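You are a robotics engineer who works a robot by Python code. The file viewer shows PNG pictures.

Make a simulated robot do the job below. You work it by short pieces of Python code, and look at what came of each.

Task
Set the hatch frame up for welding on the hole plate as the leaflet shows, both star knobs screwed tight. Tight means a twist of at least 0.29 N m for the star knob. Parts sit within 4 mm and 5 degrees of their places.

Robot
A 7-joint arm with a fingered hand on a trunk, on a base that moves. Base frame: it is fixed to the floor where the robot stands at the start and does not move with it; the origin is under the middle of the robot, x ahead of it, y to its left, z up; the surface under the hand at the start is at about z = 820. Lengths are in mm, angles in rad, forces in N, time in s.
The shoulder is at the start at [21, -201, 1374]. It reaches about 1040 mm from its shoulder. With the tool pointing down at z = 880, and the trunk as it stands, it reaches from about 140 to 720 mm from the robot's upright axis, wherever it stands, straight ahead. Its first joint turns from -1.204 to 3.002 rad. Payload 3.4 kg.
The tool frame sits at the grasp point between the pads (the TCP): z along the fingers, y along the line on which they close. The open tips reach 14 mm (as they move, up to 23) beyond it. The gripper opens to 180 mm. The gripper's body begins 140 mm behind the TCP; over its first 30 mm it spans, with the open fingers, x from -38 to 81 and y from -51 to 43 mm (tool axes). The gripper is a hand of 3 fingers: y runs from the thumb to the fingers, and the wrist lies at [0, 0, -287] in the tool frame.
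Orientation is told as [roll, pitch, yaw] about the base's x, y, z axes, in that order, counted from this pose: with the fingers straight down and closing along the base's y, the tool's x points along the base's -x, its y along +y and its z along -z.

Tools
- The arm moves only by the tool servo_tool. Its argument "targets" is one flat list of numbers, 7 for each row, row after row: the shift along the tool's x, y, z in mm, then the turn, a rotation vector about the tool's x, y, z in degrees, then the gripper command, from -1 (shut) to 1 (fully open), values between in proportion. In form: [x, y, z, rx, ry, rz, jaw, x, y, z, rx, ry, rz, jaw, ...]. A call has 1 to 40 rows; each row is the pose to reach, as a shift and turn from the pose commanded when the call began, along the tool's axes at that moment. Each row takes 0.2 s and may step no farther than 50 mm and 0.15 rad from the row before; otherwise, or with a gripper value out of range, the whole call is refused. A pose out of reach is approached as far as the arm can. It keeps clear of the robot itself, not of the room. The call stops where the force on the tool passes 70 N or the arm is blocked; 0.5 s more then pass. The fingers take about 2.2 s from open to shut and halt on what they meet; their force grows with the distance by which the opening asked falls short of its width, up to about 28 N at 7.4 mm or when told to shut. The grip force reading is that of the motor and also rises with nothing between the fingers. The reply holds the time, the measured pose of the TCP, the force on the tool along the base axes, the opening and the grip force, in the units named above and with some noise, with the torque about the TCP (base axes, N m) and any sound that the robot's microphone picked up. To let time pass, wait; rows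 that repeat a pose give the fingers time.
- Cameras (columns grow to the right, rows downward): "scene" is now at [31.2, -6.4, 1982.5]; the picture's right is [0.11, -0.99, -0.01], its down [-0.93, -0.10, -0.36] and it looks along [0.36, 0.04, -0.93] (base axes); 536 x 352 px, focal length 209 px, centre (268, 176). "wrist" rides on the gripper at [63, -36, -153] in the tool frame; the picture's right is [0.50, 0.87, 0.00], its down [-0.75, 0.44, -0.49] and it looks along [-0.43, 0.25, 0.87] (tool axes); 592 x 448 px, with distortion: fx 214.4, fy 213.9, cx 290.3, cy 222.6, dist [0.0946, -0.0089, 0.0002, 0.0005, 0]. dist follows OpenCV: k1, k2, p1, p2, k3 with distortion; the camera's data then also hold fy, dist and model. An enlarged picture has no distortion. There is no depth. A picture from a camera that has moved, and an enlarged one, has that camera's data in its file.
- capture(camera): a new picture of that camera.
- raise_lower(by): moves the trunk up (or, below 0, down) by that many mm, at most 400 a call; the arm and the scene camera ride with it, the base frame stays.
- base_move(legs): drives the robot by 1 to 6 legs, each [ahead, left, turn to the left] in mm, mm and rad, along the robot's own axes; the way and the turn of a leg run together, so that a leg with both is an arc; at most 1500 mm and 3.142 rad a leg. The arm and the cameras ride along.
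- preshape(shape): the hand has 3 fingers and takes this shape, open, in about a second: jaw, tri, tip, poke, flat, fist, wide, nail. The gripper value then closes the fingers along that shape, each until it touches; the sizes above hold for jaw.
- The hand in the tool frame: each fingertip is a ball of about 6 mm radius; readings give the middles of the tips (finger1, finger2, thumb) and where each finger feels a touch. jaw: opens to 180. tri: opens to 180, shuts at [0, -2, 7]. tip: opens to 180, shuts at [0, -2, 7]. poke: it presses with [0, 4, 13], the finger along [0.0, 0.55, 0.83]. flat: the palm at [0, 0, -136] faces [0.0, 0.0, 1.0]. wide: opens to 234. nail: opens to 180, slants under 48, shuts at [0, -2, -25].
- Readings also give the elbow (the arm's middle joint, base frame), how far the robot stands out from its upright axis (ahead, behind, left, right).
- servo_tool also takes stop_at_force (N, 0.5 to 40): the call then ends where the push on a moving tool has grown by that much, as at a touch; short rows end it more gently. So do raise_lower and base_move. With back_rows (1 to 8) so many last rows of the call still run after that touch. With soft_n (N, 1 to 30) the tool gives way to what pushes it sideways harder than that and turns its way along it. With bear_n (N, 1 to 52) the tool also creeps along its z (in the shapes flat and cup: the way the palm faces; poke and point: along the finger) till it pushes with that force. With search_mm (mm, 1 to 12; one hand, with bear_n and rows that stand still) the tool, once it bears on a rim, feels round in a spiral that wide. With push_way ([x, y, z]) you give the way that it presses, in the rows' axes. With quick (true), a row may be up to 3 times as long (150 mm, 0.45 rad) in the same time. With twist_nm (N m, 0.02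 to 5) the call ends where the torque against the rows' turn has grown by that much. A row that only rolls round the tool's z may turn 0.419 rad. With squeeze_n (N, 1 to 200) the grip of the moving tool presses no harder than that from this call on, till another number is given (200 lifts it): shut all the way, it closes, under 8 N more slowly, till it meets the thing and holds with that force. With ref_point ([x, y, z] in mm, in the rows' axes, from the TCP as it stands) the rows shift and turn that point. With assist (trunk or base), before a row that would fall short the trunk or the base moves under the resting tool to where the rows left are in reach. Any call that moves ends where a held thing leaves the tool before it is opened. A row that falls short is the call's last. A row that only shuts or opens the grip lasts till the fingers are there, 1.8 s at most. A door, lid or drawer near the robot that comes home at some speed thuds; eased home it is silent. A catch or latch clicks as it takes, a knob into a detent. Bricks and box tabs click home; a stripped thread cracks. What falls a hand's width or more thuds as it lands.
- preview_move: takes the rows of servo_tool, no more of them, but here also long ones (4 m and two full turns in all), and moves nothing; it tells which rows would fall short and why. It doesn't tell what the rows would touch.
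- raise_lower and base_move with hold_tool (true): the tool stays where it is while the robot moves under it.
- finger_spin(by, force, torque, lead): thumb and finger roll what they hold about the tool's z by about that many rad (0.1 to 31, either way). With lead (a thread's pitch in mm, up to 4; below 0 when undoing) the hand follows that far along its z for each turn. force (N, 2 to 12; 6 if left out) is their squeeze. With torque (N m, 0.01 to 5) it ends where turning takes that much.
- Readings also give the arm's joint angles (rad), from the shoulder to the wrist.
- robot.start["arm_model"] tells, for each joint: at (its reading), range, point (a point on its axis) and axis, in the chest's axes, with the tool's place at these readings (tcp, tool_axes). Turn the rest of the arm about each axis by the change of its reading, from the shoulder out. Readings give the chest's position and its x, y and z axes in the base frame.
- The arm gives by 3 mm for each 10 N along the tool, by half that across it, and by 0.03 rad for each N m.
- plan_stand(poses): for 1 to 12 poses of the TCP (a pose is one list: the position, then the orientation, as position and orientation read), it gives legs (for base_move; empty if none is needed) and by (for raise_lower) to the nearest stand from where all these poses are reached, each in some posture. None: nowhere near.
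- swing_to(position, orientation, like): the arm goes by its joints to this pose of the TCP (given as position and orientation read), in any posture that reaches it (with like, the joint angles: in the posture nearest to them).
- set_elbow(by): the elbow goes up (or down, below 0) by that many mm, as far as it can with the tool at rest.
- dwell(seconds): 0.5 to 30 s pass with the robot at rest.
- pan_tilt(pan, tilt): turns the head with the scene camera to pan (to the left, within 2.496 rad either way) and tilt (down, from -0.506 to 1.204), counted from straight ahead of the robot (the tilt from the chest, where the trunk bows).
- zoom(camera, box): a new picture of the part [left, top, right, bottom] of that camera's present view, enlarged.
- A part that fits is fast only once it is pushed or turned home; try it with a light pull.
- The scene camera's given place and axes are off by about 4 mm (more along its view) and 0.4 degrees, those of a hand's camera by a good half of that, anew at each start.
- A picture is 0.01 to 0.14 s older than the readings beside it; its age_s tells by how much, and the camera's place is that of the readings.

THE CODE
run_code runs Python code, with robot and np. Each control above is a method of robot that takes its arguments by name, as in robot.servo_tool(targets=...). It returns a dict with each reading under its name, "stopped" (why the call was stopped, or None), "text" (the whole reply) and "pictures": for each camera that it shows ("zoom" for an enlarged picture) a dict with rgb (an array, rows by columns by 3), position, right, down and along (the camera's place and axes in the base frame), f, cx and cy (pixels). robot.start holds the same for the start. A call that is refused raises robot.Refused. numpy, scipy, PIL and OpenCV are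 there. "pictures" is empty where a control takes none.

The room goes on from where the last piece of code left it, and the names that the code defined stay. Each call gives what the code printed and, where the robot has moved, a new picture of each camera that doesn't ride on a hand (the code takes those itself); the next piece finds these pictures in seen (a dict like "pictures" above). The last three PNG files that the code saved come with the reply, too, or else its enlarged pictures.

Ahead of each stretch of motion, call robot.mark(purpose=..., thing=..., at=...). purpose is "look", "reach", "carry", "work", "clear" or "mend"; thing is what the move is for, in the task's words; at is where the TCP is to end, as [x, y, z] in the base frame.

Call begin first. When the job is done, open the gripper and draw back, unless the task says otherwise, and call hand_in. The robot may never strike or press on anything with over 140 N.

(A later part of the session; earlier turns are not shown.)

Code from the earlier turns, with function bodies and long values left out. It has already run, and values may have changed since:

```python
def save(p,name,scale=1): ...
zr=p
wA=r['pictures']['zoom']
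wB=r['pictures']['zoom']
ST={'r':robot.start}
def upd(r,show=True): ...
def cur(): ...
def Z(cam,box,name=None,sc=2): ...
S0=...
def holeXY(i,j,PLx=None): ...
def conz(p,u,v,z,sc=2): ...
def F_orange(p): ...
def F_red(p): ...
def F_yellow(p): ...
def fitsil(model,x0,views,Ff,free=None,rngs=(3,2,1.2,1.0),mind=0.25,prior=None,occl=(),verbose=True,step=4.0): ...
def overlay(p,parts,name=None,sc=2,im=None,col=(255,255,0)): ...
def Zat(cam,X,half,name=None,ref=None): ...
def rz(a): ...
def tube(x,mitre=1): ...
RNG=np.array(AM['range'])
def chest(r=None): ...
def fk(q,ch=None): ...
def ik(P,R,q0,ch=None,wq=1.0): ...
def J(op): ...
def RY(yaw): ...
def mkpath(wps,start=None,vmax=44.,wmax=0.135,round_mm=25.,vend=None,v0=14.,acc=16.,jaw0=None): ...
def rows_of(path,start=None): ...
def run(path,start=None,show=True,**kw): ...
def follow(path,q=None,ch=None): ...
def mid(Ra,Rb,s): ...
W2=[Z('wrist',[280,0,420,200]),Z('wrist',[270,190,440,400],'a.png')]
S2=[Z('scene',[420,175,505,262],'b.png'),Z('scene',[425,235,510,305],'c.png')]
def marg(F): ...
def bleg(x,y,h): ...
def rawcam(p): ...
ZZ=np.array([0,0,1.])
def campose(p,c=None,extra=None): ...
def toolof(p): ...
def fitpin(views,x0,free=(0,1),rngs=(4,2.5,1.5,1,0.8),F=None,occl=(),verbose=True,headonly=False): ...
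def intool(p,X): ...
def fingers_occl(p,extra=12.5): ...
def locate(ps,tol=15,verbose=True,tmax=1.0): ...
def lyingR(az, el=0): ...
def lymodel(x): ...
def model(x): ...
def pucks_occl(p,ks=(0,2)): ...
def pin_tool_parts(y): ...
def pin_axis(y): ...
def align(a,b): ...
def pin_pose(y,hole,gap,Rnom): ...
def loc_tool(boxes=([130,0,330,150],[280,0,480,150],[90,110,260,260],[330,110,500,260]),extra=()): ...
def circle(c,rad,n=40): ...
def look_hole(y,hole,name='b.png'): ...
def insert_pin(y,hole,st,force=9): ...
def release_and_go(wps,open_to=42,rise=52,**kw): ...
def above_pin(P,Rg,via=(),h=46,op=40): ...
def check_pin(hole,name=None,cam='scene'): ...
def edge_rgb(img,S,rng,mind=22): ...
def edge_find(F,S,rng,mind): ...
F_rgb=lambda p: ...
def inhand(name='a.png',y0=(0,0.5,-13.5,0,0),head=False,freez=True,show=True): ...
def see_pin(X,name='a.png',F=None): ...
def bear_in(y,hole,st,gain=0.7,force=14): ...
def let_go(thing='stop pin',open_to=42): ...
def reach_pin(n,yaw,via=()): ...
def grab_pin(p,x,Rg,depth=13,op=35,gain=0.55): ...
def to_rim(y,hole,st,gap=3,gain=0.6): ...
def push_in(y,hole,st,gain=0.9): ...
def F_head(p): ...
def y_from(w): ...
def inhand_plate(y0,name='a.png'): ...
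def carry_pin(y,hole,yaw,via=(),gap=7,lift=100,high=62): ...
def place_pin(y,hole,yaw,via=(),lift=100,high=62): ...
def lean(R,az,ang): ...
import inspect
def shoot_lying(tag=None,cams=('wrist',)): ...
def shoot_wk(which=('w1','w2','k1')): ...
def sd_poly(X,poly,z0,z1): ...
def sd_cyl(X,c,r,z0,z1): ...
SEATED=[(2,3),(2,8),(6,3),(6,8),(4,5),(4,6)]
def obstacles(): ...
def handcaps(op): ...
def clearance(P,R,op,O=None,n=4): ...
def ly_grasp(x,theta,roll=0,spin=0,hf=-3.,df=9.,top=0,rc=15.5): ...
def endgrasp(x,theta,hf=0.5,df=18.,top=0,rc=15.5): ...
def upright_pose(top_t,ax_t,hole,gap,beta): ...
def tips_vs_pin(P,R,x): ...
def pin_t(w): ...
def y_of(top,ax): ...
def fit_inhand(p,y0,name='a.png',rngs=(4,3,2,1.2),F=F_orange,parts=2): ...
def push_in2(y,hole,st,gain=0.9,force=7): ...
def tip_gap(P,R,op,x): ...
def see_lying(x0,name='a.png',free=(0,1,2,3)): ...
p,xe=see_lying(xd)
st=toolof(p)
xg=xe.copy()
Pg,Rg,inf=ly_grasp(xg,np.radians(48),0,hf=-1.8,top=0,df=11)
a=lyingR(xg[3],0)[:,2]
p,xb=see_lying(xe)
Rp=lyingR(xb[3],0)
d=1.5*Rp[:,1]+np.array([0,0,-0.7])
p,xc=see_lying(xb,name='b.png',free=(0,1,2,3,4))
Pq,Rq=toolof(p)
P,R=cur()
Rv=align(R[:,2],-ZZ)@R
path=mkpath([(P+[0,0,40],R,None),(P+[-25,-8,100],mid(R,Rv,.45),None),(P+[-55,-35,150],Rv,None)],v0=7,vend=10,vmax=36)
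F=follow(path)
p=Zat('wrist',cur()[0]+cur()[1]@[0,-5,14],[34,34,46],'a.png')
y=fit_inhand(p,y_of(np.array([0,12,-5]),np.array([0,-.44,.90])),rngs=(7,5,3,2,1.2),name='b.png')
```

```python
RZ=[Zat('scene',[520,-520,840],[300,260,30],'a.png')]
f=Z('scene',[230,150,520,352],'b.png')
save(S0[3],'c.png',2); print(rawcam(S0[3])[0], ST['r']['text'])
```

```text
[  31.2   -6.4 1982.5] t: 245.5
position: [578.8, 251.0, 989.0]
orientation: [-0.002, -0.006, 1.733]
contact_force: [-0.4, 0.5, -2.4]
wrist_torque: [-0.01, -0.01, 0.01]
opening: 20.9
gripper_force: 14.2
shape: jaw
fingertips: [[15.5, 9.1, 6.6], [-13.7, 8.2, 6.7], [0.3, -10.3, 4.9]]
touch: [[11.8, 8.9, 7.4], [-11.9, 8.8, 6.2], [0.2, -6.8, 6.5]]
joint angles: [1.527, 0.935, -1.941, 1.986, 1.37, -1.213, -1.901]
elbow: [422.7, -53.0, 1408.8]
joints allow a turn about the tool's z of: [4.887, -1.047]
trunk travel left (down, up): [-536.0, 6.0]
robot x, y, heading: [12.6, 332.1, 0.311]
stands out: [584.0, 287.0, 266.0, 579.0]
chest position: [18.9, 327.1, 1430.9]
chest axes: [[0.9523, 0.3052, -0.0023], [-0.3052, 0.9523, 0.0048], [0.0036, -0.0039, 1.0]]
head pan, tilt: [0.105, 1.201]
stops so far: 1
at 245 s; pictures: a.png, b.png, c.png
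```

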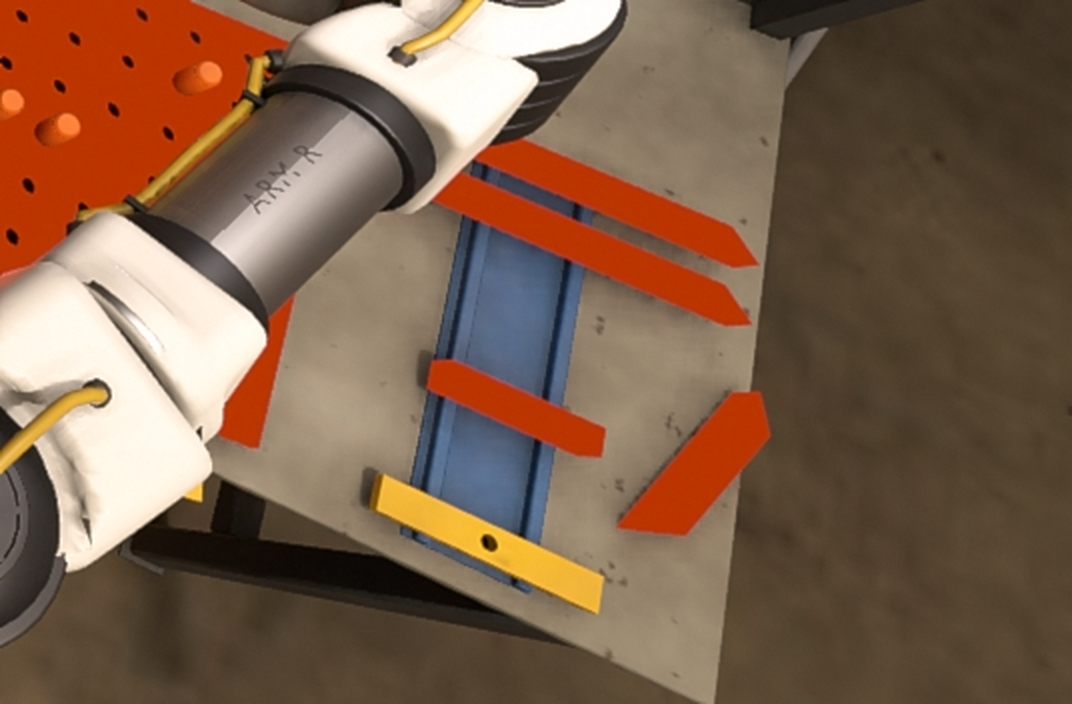

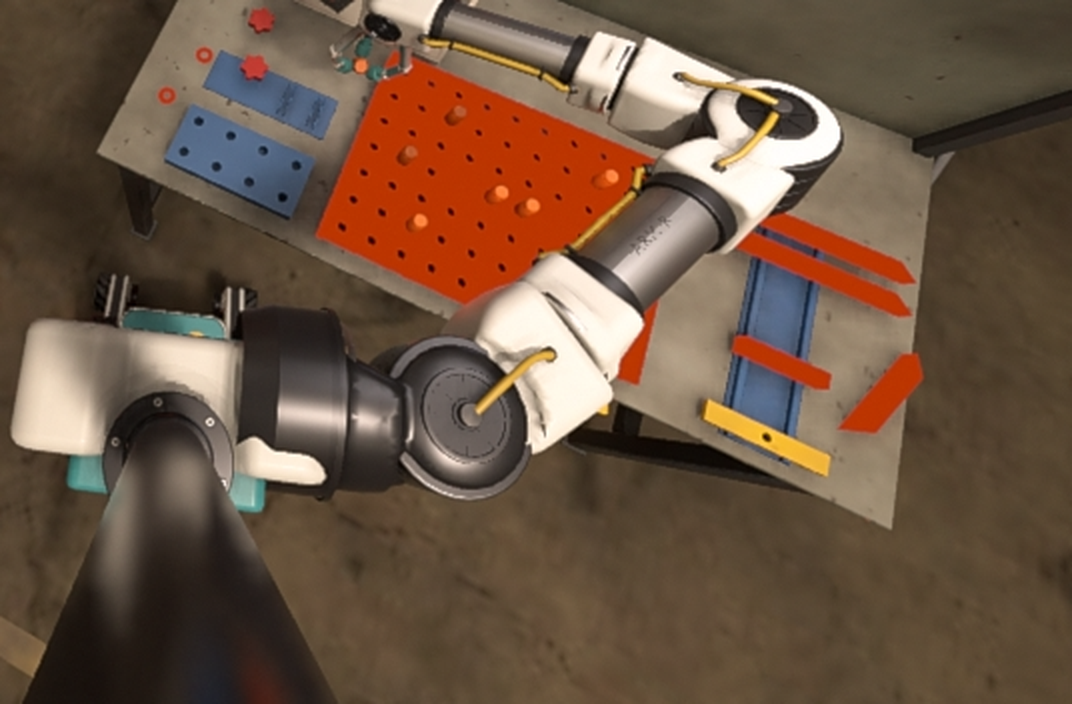

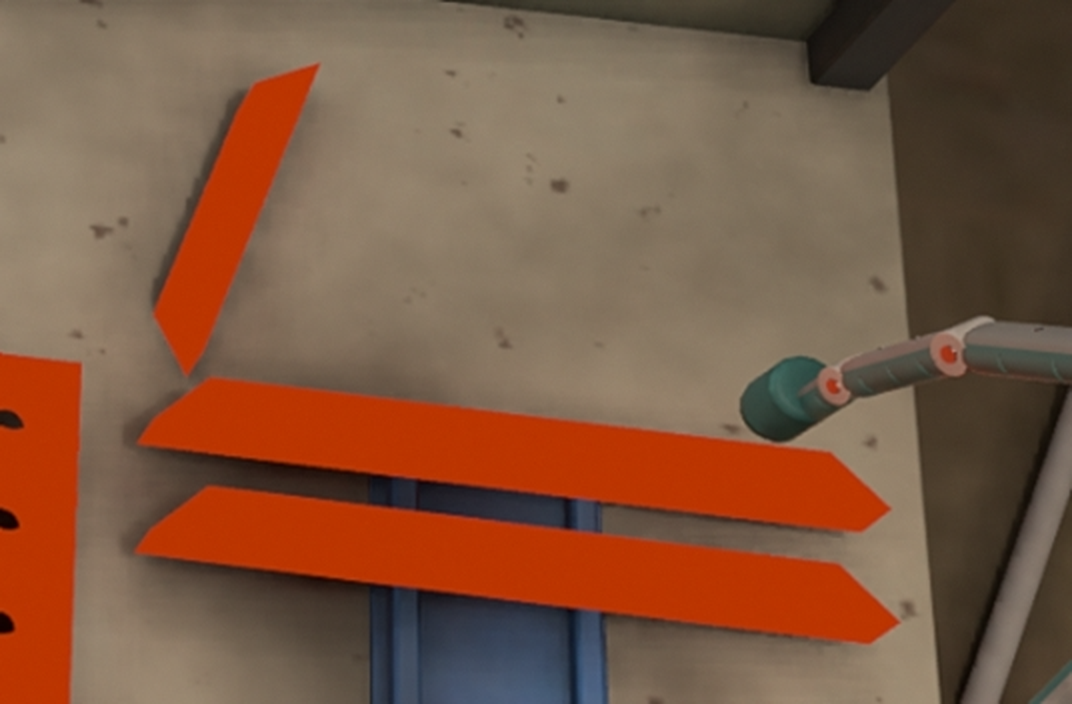

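```python
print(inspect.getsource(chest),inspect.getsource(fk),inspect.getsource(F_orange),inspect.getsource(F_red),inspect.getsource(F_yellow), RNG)
p=S0[3]; print(p.get('cam'),'ex' in p, [ (k,type(v)) for k,v in (('S2',S2),('zr',zr),('wA',wA),('wB',wB),('W2',W2))])
for nm,pts,z in (('L2',((137,442),(890,509)),845),('L1',((135,552),(900,621)),845),('S1',((188,378),(320,63)),832)):
    print(nm,[conz(p,*q,z).round(0) for q in pts])
p=RZ[0]
for nm,pts,z in (('S2',((618,527),(688,534),(771,432),(761,392),(732,392)),832),('C',((427,388),(604,430)),845),('A',((378,508),(603,575)),843)):
    print(nm,[conz(p,*q,z).round(0) for q in pts])
save(S0[4],'a.png',2)
```

```text
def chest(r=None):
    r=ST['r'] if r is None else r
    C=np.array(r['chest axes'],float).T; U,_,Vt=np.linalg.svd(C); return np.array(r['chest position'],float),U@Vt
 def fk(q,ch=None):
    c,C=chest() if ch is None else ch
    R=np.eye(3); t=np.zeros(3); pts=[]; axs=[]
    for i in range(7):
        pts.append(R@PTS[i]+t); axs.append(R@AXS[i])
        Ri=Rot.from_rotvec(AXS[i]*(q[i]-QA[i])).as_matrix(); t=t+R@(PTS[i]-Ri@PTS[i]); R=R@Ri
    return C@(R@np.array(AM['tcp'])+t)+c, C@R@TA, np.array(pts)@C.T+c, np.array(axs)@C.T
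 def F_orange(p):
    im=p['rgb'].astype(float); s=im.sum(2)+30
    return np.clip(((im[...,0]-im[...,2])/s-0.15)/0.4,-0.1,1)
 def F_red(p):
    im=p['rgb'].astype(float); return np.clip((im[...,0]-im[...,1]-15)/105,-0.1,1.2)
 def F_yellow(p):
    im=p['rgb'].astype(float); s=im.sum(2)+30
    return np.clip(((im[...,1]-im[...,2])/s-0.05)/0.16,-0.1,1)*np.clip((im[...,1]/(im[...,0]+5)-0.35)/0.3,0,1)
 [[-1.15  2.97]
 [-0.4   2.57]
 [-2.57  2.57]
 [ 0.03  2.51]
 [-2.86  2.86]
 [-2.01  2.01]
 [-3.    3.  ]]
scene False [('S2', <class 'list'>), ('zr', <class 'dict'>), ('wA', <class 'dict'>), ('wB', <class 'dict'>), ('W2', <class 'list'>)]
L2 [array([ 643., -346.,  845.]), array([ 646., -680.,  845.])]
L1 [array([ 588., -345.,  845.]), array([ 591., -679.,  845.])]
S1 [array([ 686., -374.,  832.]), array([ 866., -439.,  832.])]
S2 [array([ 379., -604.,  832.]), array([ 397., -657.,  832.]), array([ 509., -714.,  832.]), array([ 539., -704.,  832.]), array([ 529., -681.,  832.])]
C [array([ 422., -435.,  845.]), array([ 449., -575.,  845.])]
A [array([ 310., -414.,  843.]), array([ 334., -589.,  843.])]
at 245 s; pictures: a.png
```

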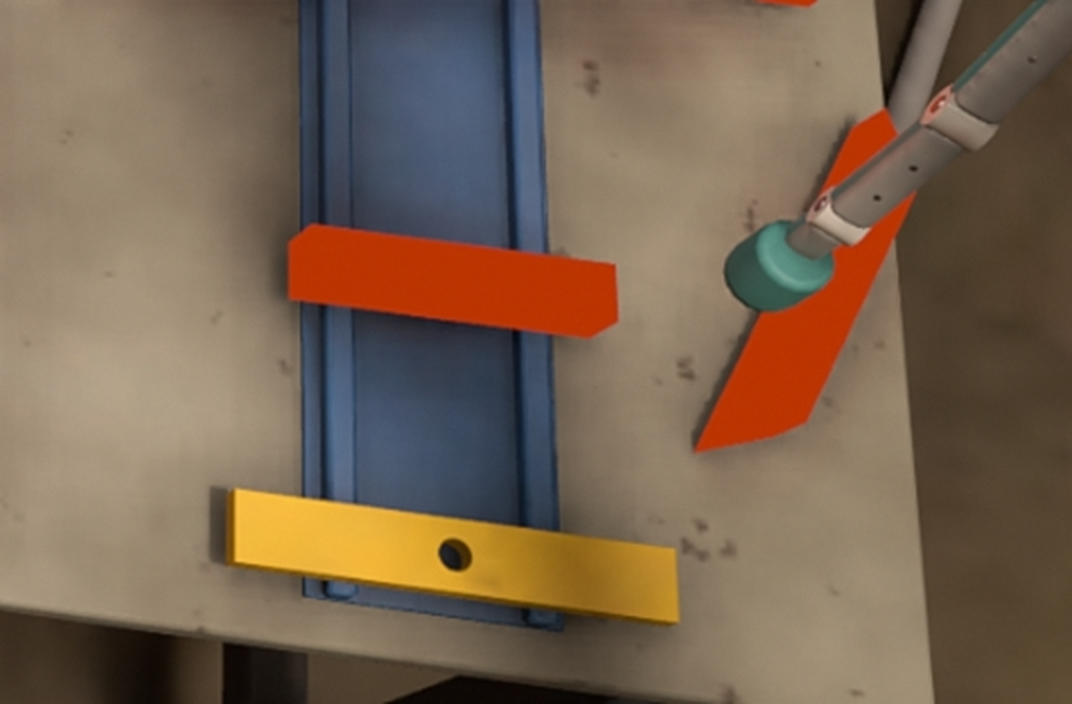

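```python
def ch_at(x,y,h,z=1430.):
    c,C=chest(); x0,y0,h0=ST['r']['robot x, y, heading']; Rz=rz(h-h0)
    o=Rz@(c-[x0,y0,0]); return np.array([x+o[0],y+o[1],z]),Rz@C
key=[(599,-511,852),(652,-512,852),(424,-54,882),(574,-58,882),(778,-397,840),(460,-668,840),(503,94,882),(494,-206,882),(437,-502,852),(499,-56,882),(322,-501,846),(501,19,899)]
q0=np.array(ST['r']['joint angles'])
for bx,by,h in ((50,-115,.311),(40,-60,.311),(60,-160,.311),(110,-100,0),(110,-50,0),(85,-100,.15),(0,-100,.55)):
    ch=ch_at(bx,by,h); sh=fk(q0,ch)[2][1]; q=np.array([.8,1.0,-1.2,1.7,.9,-1.2,-.6]); rowsm=[]
    for k in key:
        for dz in (0,95):
            qq,e=ik(np.array(k)+[0,0,dz],RY(0.3),q,ch,wq=0.3); rowsm.append(np.r_[np.minimum(qq-RNG[:,0],RNG[:,1]-qq)[:6],e,np.linalg.norm(np.array(k)+[0,0,dz+287]-sh)])
    M=np.array(rowsm); print((bx,by,h),sh.round(0),M[:,:6].min(0).round(2),M[:,6].max().round(1),M[:,7].min().round(0),M[:,7].max().round(0),M[:,:6].min(1).argmin())
```

```text
(50, -115, 0.311) [ 132. -298. 1431.] [1.36 0.61 0.96 0.05 1.35 0.44] 0.0 344.0 721.0 21
(40, -60, 0.311) [ 122. -243. 1431.] [1.41 0.56 0.92 0.14 1.18 0.44] 0.0 384.0 739.0 5
(60, -160, 0.311) [ 142. -343. 1431.] [0.71 0.54 0.92 0.03 1.49 0.44] 0.0 314.0 707.0 21
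(110, -100, 0) [ 132. -299. 1431.] [0.82 0.4  0.82 0.03 1.49 0.42] 0.0 343.0 720.0 21
(110, -50, 0) [ 132. -249. 1431.] [1.46 0.53 0.84 0.1  1.4  0.41] 0.0 375.0 729.0 21
(85, -100, 0.15) [ 137. -294. 1431.] [1.39 0.54 0.88 0.03 1.42 0.42] 0.0 344.0 717.0 21
(0, -100, 0.55) [ 123. -258. 1431.] [1.48 0.5  0.64 0.16 0.97 0.48] 0.0 374.0 735.0 5
at 245 s; pictures: none, as the robot has not moved
```

```python
leg=bleg(48,-85,0.311); print(leg)
r=upd(robot.base_move(legs=[leg])); print(r['robot x, y, heading'],r['chest position'])
p=Zat('wrist',cur()[0]+cur()[1]@[0,-5,14],[34,34,46])
y=fit_inhand(p,y,F=F_head,parts=1,rngs=(3,2,1.2),name='b.png')
st,ws=loc_tool(); print(st[0],cur()[0])
hole=(4,9); P0,Rr=cur()
for be in (10,-20,-50,-90,60):
    Ph,Rh=upright_pose(y[:3],pin_axis(y),hole,14,np.radians(be)); Pi,_=upright_pose(y[:3],pin_axis(y),hole,-20,np.radians(be))
    path=mkpath([(Ph+[22,10,42],mid(Rr,Rh,.85),None),(Ph+[0,0,12],Rh,None),(Ph,Rh,None)],round_mm=30,v0=10,vend=3)
    F=follow(path+[(Pi,Rh,-1)]); print(be,len(path),marg(F).round(2),F[:,7].max().round(1),F[-1,:7].round(2),clearance(Pi,Rh,40,n=3),[round((P+R@(y[:3]+60*pin_axis(y)))[2]) for P,R,j in path])
```

```text
[-93.93531946266202, -407.9236763874434, 0.0]
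t 248.3 stop None pos [610.7, -162.0, 991.0] ori [-0.003, 0.0, 1.729] F [-0.2, -0.1, -1.8] M [-0.01, 0.0, 0.0] open 19.7 gf 13.8
    fingertips: [[15.5, 9.1, 6.6], [-13.7, 8.2, 6.7], [0.4, -10.8, 5.7]] | touch: [[11.8, 8.7, 7.6], [-10.9, 8.3, 5.6], [0.1, -7.5, 8.5]] | joint angles: [1.529, 0.929, -1.939, 1.988, 1.368, -1.218, -1.892] | stops so far: 1
[47.8, -86.4, 0.305] [51.4, -87.0, 1430.9]
fit [1.088, 12.281, -5.154, 0.445, -0.034] n [85] med 0.07
fit [0.325, 12.471, -4.415, 0.451, 0.002] n [117] med 0.03
top [ 0.33 12.47 -4.42] axis [ 0.   -0.44  0.9 ] tilt 25.9 | tips from end [11.4 11.8 19.3] radial [15.3 14.1 16.5] angles [  0. 169. -97.]
located by 18 holes: shift [-0.58 -0.61  0.29] turn [ 1.5 -0.1 -1.3] mrad; rms 0.07
[ 611.71 -163.37  991.08] [ 610.7 -162.   991. ]
10 7 [1.47 1.32 0.66 0.54 1.17 0.59 0.79] 0.0 [ 1.22  0.92 -1.79  1.76  1.64 -1.38 -2.21] {'plate': 6.6, 'pin28': 17.6, 'bench': 48.6} [938, 931, 923, 913, 897, 883, 876]
-20 9 [1.47 1.35 0.67 0.54 1.12 0.7  1.1 ] 0.0 [ 1.13  1.06 -1.68  1.79  1.71 -1.23 -1.86] {'plate': 6.6, 'bench': 48.6, 'stud7': 56.7} [939, 935, 930, 925, 920, 910, 895, 882, 876]
-50 12 [1.47 1.3  0.67 0.52 1.15 0.77 1.11] 0.0 [ 1.02  1.22 -1.61  1.9   1.68 -1.   -1.44] {'plate': 6.6, 'bench': 48.6, 'pin28': 61.5} [940, 937, 934, 930, 927, 924, 921, 918, 907, 893, 882, 876]
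-90 17 [1.47 1.11 0.67 0.3  1.39 0.78 1.12] 0.0 [ 0.82  1.39 -1.58  2.13  1.27 -0.62 -0.56] {'plate': 6.6, 'bench': 48.6, 'pin28': 70.5} [941, 939, 937, 934, 932, 930, 928, 926, 924, 922, 920, 918, 911, 900, 890, 881, 876]
60 11 [1.47 1.17 0.59 0.52 1.38 0.46 0.32] 0.0 [ 1.29  0.77 -1.97  1.9   1.37 -1.49 -2.68] {'plate': 6.6, 'stud7': 30.9, 'pin28': 45.7} [940, 937, 933, 929, 926, 922, 919, 909, 894, 882, 876]
at 248 s; pictures: scene, b.png
```

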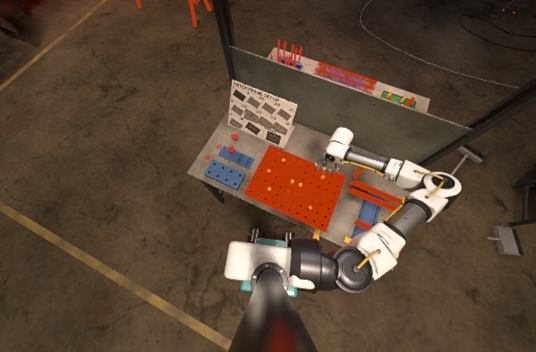

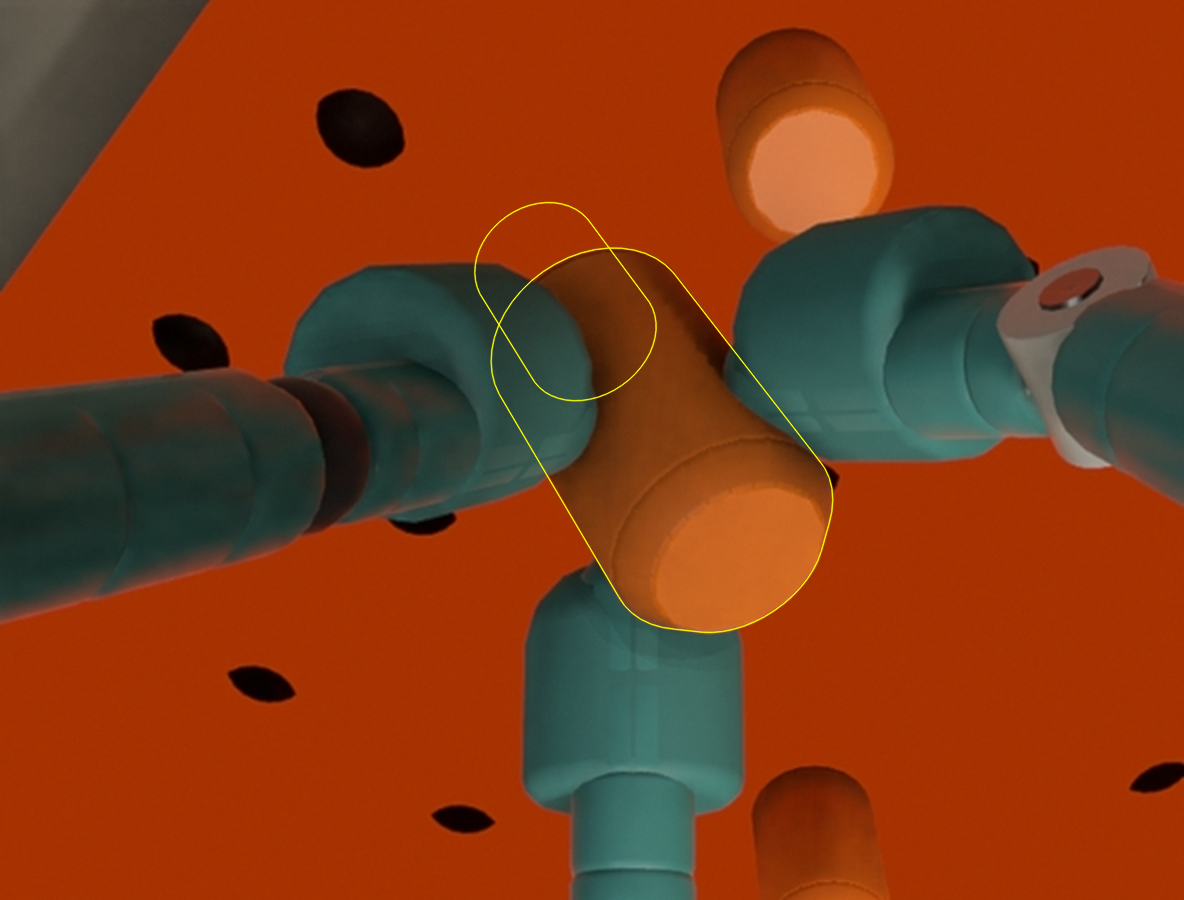

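```python
Ph,Rh=upright_pose(y[:3],pin_axis(y),hole,14,np.radians(-6))
path=mkpath([(Ph+[22,10,42],mid(Rr,Rh,.85),None),(Ph+[0,0,12],Rh,None),(Ph,Rh,None)],round_mm=30,v0=10,vend=3)
t=robot.preview_move(targets=rows_of(path))['text'].split('\n')[0]; assert 'short' not in t,t
run(path+[path[-1]])
p=Zat('wrist',cur()[0]+cur()[1]@[0,-3,16],[30,30,48])
y2=fit_inhand(p,y,F=F_head,parts=1,rngs=(3,2,1.2),name=None)
st=look_hole(y2,hole,'a.png')
to_rim(y2,hole,st,gap=2.5,gain=0.7)
p=Zat('wrist',cur()[0]+cur()[1]@[0,-3,16],[30,30,48])
y3=fit_inhand(p,y2,name=None,F=F_head,parts=1,rngs=(2,1.2))
st=look_hole(y3,hole,'b.png')
```

```text
t 250.9 stop None pos [504.5, -233.6, 926.5] ori [0.453, -0.004, 1.467] F [0.8, -0.4, -1.8] M [0.03, 0.0, 0.03] open 19.7 gf 13.3
    fingertips: [[15.6, 10.0, 6.3], [-13.7, 8.2, 6.7], [0.4, -10.8, 5.7]] | touch: [[11.4, 8.9, 7.3], [-10.8, 7.7, 6.2], [-0.4, -7.2, 7.7]] | joint angles: [1.391, 1.002, -1.929, 1.833, 1.782, -1.265, -2.002] | joints allow a turn about the tool's z of: [5.061, -0.873] | stops so far: 1
fit [1.476, 11.667, -6.716, 0.438, 0.002] n [86] med 0.05
fit [-0.094, 12.8, -3.878, 0.471, 0.015] n [145] med 0.05
top [-0.09 12.8  -3.88] axis [ 0.01 -0.45  0.89] tilt 27.0 | tips from end [10.6 11.3 19.3] radial [15.7 13.8 16.7] angles [ -0. 169. -97.]
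located by 9 holes: shift [-0.86  0.74 -0.41] turn [ 0.4  0.2 -0.2] mrad; rms 0.07
tip - hole [ 1.84 -3.47 13.63] axis [0.017, -0.012, -1.0]
t 252.0 stop None pos [506.6, -231.6, 913.3] ori [0.471, -0.013, 1.465] F [0.5, 1.2, -1.3] M [-0.03, -0.01, -0.02] open 19.7 gf 13.4
    fingertips: [[15.6, 10.0, 6.3], [-13.7, 8.2, 6.7], [0.4, -10.8, 5.7]] | touch: [[11.4, 8.8, 7.4], [-10.6, 7.6, 5.5], [0.0, -7.1, 8.8]] | joint angles: [1.363, 0.979, -1.922, 1.789, 1.798, -1.253, -2.033] | joints allow a turn about the tool's z of: [5.236, -0.873] | stops so far: 1
fit [1.673, 11.486, -7.112, 0.434, -0.001] n [79] med 0.06
fit [0.561, 12.124, -5.007, 0.437, -0.002] n [160] med 0.05
top [ 0.56 12.12 -5.01] axis [-0.   -0.42  0.91] tilt 25.0 | tips from end [11.1 12.3 19.4] radial [15.3 14.3 16.2] angles [   0.  164. -101.]
located by 9 holes: shift [-0.68  0.1   0.65] turn [ 0.6  0.3 -0.4] mrad; rms 0.08
tip - hole [1.05 0.49 1.89] axis [-0.032, 0.019, -0.999]
at 252 s; pictures: scene, a.png, b.png
```

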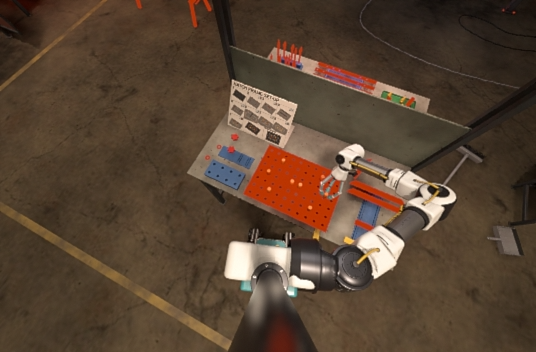

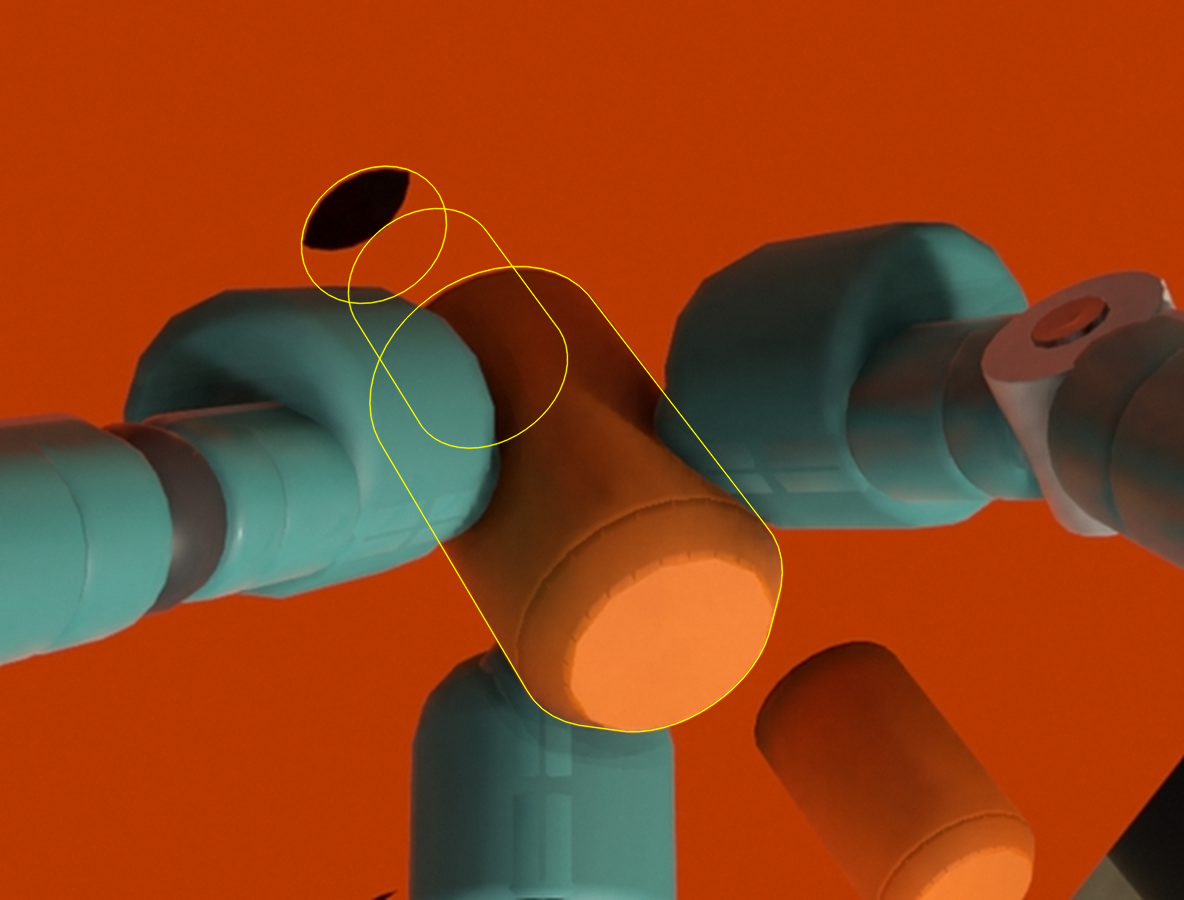

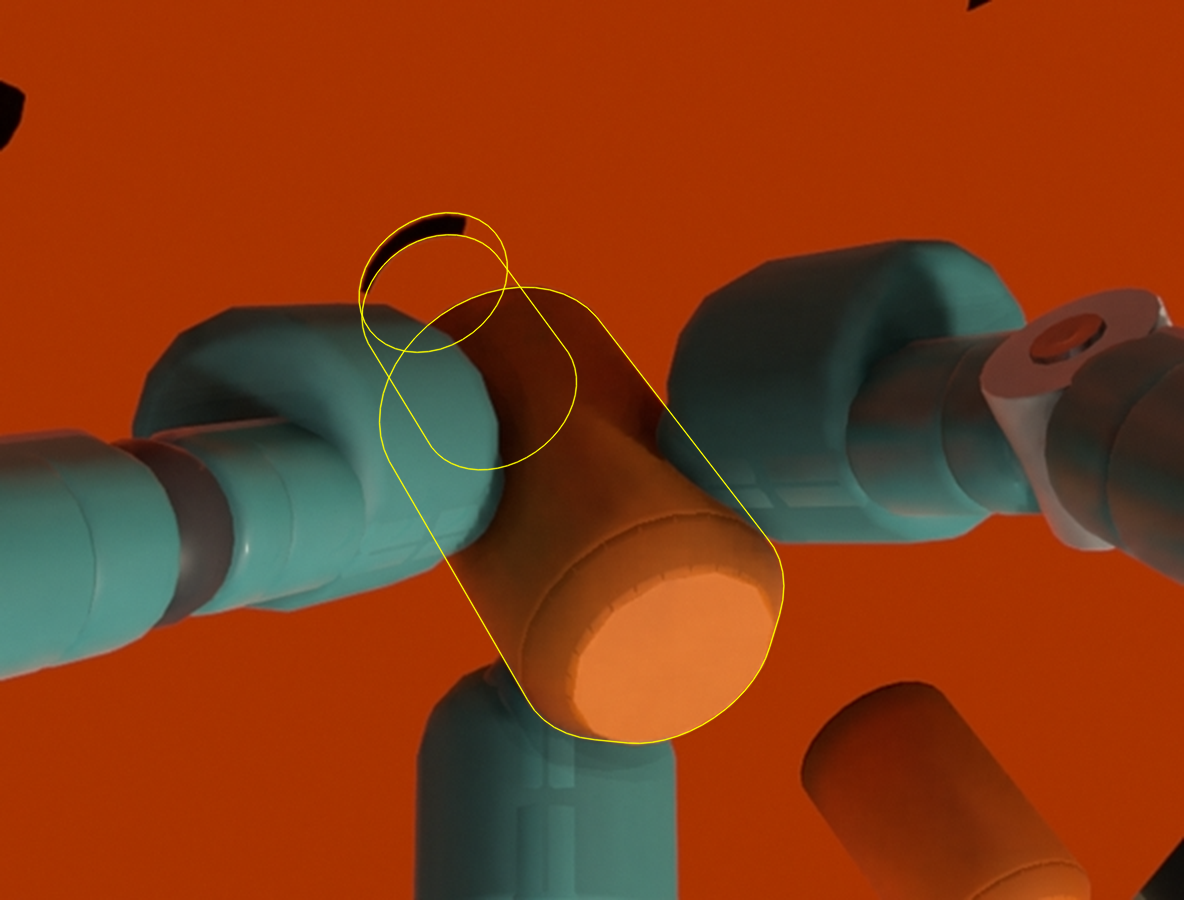

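```python
y4,st,dep=push_in2(y3,hole,st); print(dep)
```

```text
t 254.8 stop stopped in row 10: the force on the tool changed by as much as was asked; the commanded pose now lies on the row's line, as far along as the tool got pos [502.5, -232.2, 891.7] ori [0.438, 0.0, 1.467] F [1.3, 1.8, 0.3] M [0.0, -0.04, -0.01] open 19.7 gf 14.2
    fingertips: [[15.6, 10.0, 6.3], [-15.1, 9.7, 6.6], [0.4, -10.8, 5.7]] | touch: [[11.5, 8.2, 6.7], [-10.6, 9.1, 6.7], [0.8, -7.6, 8.8]] | joint angles: [1.342, 0.965, -1.958, 1.796, 1.737, -1.196, -2.0] | joints allow a turn about the tool's z of: [5.061, -0.873] | stops so far: 1 | stopped in row 10: the force on the tool changed by as much as was asked; the commanded pose now lies on the row's line, as far along as the tool got
fit [1.474, 11.768, -7.102, 0.438, -0.011] n [101] med 0.05
fit [0.383, 12.437, -5.056, 0.446, -0.011] n [136] med 0.04
top [ 0.38 12.44 -5.06] axis [-0.01 -0.43  0.9 ] tilt 25.6 | tips from end [11.1 11.9 19.7] radial [15.6 15.6 16.3] angles [ -0. 161. -99.]
located by 6 holes: shift [ 0.78  0.02 -0.3 ] turn [ 0.7 -0.4 -0.7] mrad; rms 0.05
tip - hole [ -0.47   0.08 -19.8 ] axis [0.011, 0.009, -1.0]
19.803033179702993
at 255 s; pictures: scene, c.png
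```

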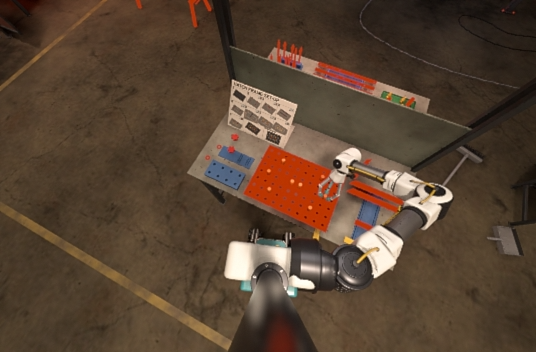

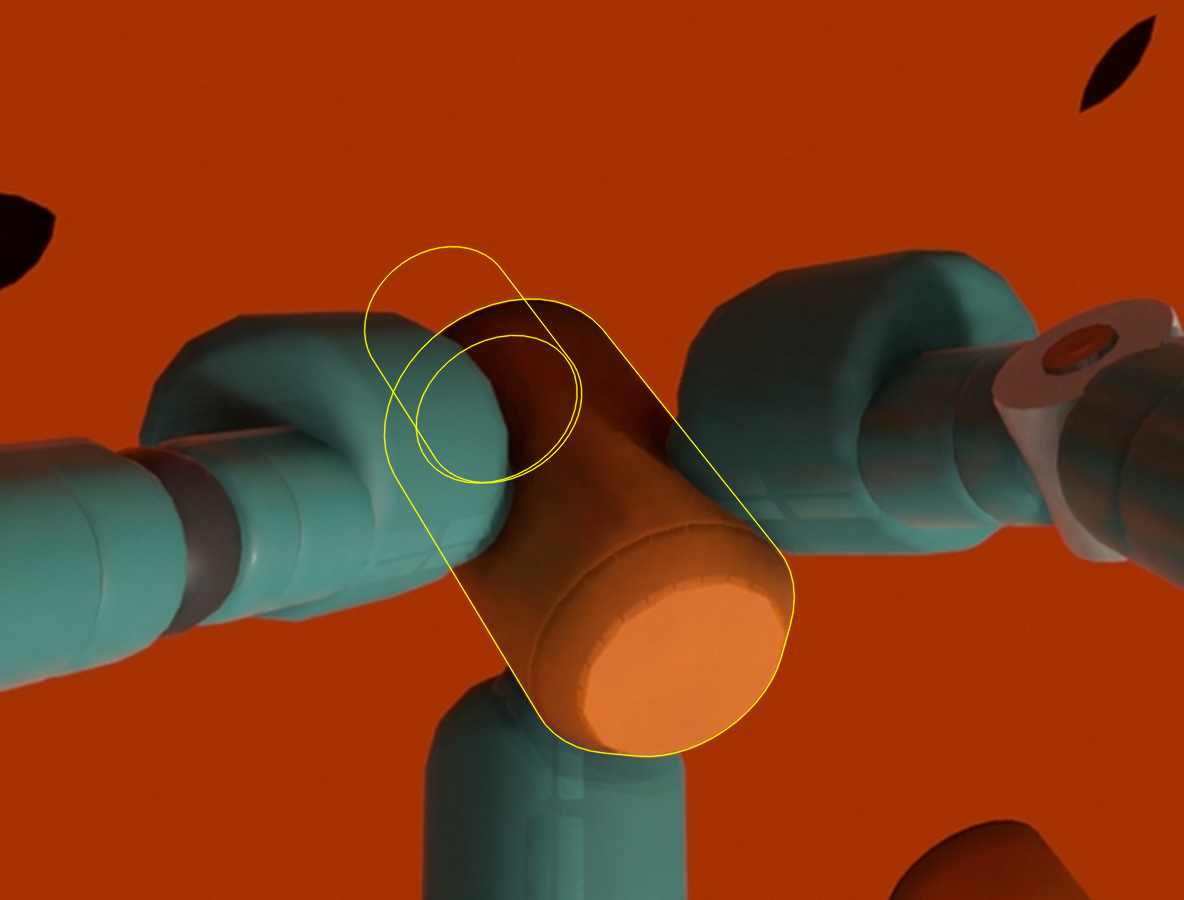

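```python
SEATED.append((4,9))
zL=Zat('scene',[625,-512,845],[110,230,20]); zLa=Zat('scene',[625,-400,845],[90,90,20])
zp=[Zat('scene',holeXY(*h),[90,90,10]) for h in ((2,3),(6,3),(7,8),(2,6))]; locate(zp+[zL,zLa])
V=[S0[3],zL]
xL1=np.array([599,-511,833,-np.pi/2+0.01,324,25,25]); xL2=np.array([653,-512,833,-np.pi/2+0.01,324,25,25])
im=overlay(zL,tube(xL1)+tube(xL2),'a.png'); overlay(S0[3],tube(xL1)+tube(xL2),'b.png'); overlay(RZ[0],tube(xL1)+tube(xL2),'c.png')
```

```text
located by 46 holes: shift [-0.08  0.76  0.21] turn [-0.5  0.3  0. ] mrad; rms 0.12
at 255 s; pictures: a.png, b.png, c.png
```

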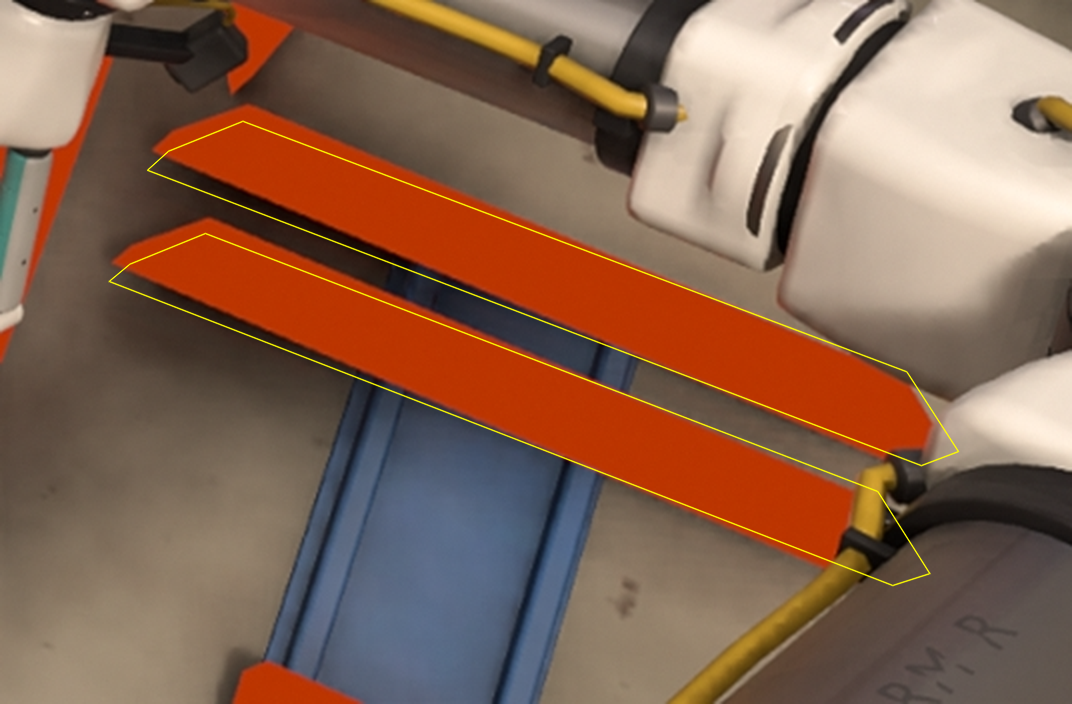

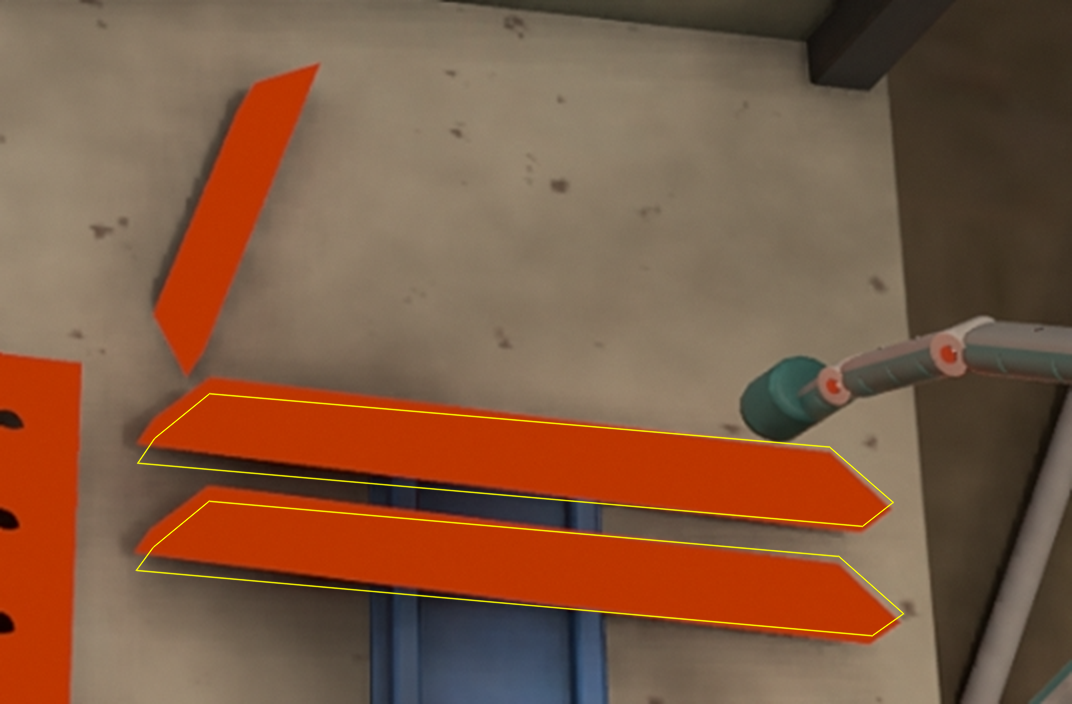

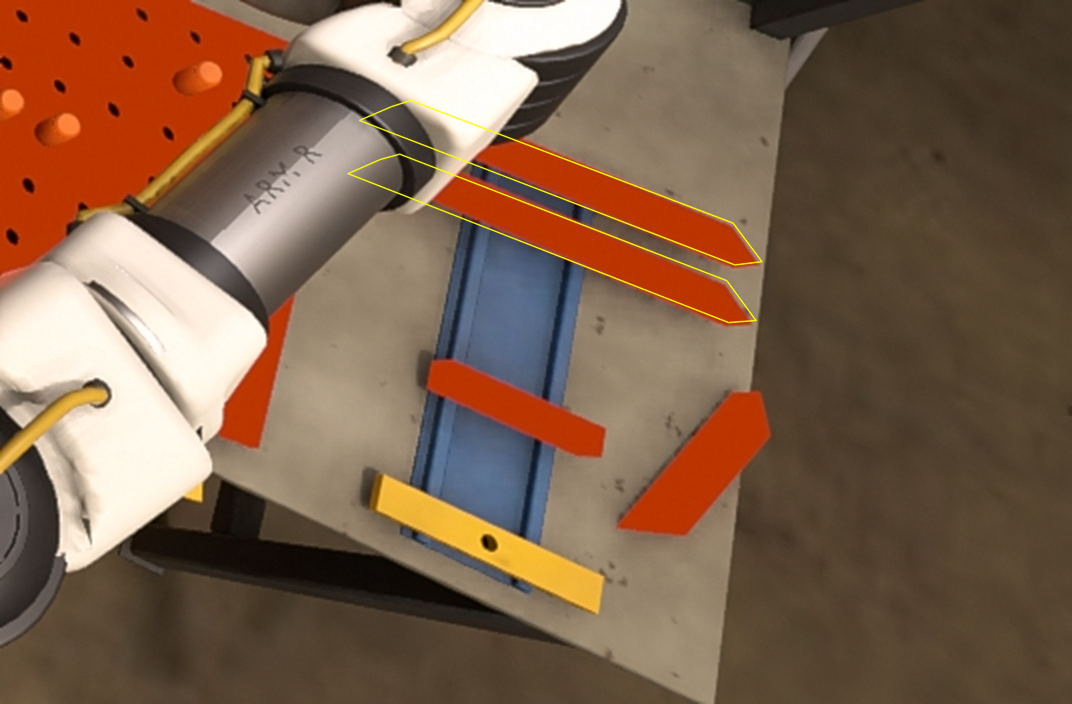

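```python
def F_steel(p):
    im=p['rgb'].astype(float); return np.clip((im[...,0]-1.25*im[...,1])/(im[...,0]+25)/0.55,-0.1,1.05)
xL1[3]=xL2[3]=-np.pi/2-0.03; xL1[0]+=2.5; xL2[0]+=3
xL1=fitsil(tube,xL1,[S0[3],zL,RZ[0]],F_steel,rngs=(5,3,2,1.5),prior=(5,5,1,.1,3,2,2),step=6)
xL2=fitsil(tube,xL2,[S0[3],zL,RZ[0]],F_steel,rngs=(5,3,2,1.5),prior=(5,5,1,.1,3,2,2),step=6)
for v in (S0[3],zL): 
    fitsil(tube,xL1,[v],F_steel,free=(0,1,3,4,5,6),rngs=(2,1.5),prior=(5,5,1,.1,3,2,2),step=6)
xS1=np.array([775,-397,820,-0.3,174,25,25]); xS2=np.array([455,-662,820,np.pi-0.55,174,25,25]); xC=np.array([437,-502,833,-np.pi/2-.03,124,25,25])
bar=lambda x:tube(x,0)
xS1=fitsil(tube,xS1,[S0[3]],F_steel,free=(0,1,3),rngs=(14,10,6,3),step=5); xS1=fitsil(tube,xS1,[S0[3]],F_steel,free=(0,1,3,4,5,6),rngs=(3,2,1.5),prior=(5,5,1,.1,3,2,2),step=4)
xS2=fitsil(tube,xS2,[RZ[0]],F_steel,free=(0,1,3),rngs=(14,10,6,3),step=4); xS2=fitsil(tube,xS2,[RZ[0],S0[4]],F_steel,free=(0,1,3,4,5,6),rngs=(3,2,1.5),prior=(5,5,1,.1,3,2,2),step=4)
xC=fitsil(bar,xC,[RZ[0],S0[4]],F_steel,rngs=(6,4,3,2,1.5),prior=(5,5,1,.1,3,2,2),step=4)
al=tube(xL1)+tube(xL2)+tube(xS1)+tube(xS2)+bar(xC)
overlay(S0[3],al,'a.png'); overlay(S0[4],al,'b.png'); overlay(RZ[0],al,'c.png');
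```

```text
fit [600.213, -508.62, 832.871, -1.602, 323.467, 25.196, 27.81] n [134, 133, 58] med 0.28
fit [654.757, -510.148, 833.162, -1.601, 323.799, 25.019, 27.443] n [132, 141, 48] med 0.23
fit [600.315, -508.763, 832.871, -1.603, 323.38, 25.471, 27.804] n [134] med 0.26
fit [600.038, -507.7, 832.871, -1.602, 321.843, 24.725, 28.325] n [134] med 0.24
fit [778.773, -394.096, 820.0, -0.339, 174.0, 25.0, 25.0] n [73] med 0.22
fit [779.102, -393.765, 820.0, -0.34, 174.857, 26.13, 24.807] n [92] med 0.07
fit [451.556, -662.795, 820.0, 2.656, 174.0, 25.0, 25.0] n [57] med 0.69
fit [451.279, -662.174, 820.0, 2.659, 173.798, 25.298, 26.759] n [57, 87] med 0.16
fit [436.52, -505.525, 829.983, -1.603, 123.833, 25.535, 26.917] n [55, 99] med 0.21
at 255 s; pictures: a.png, b.png, c.png
```

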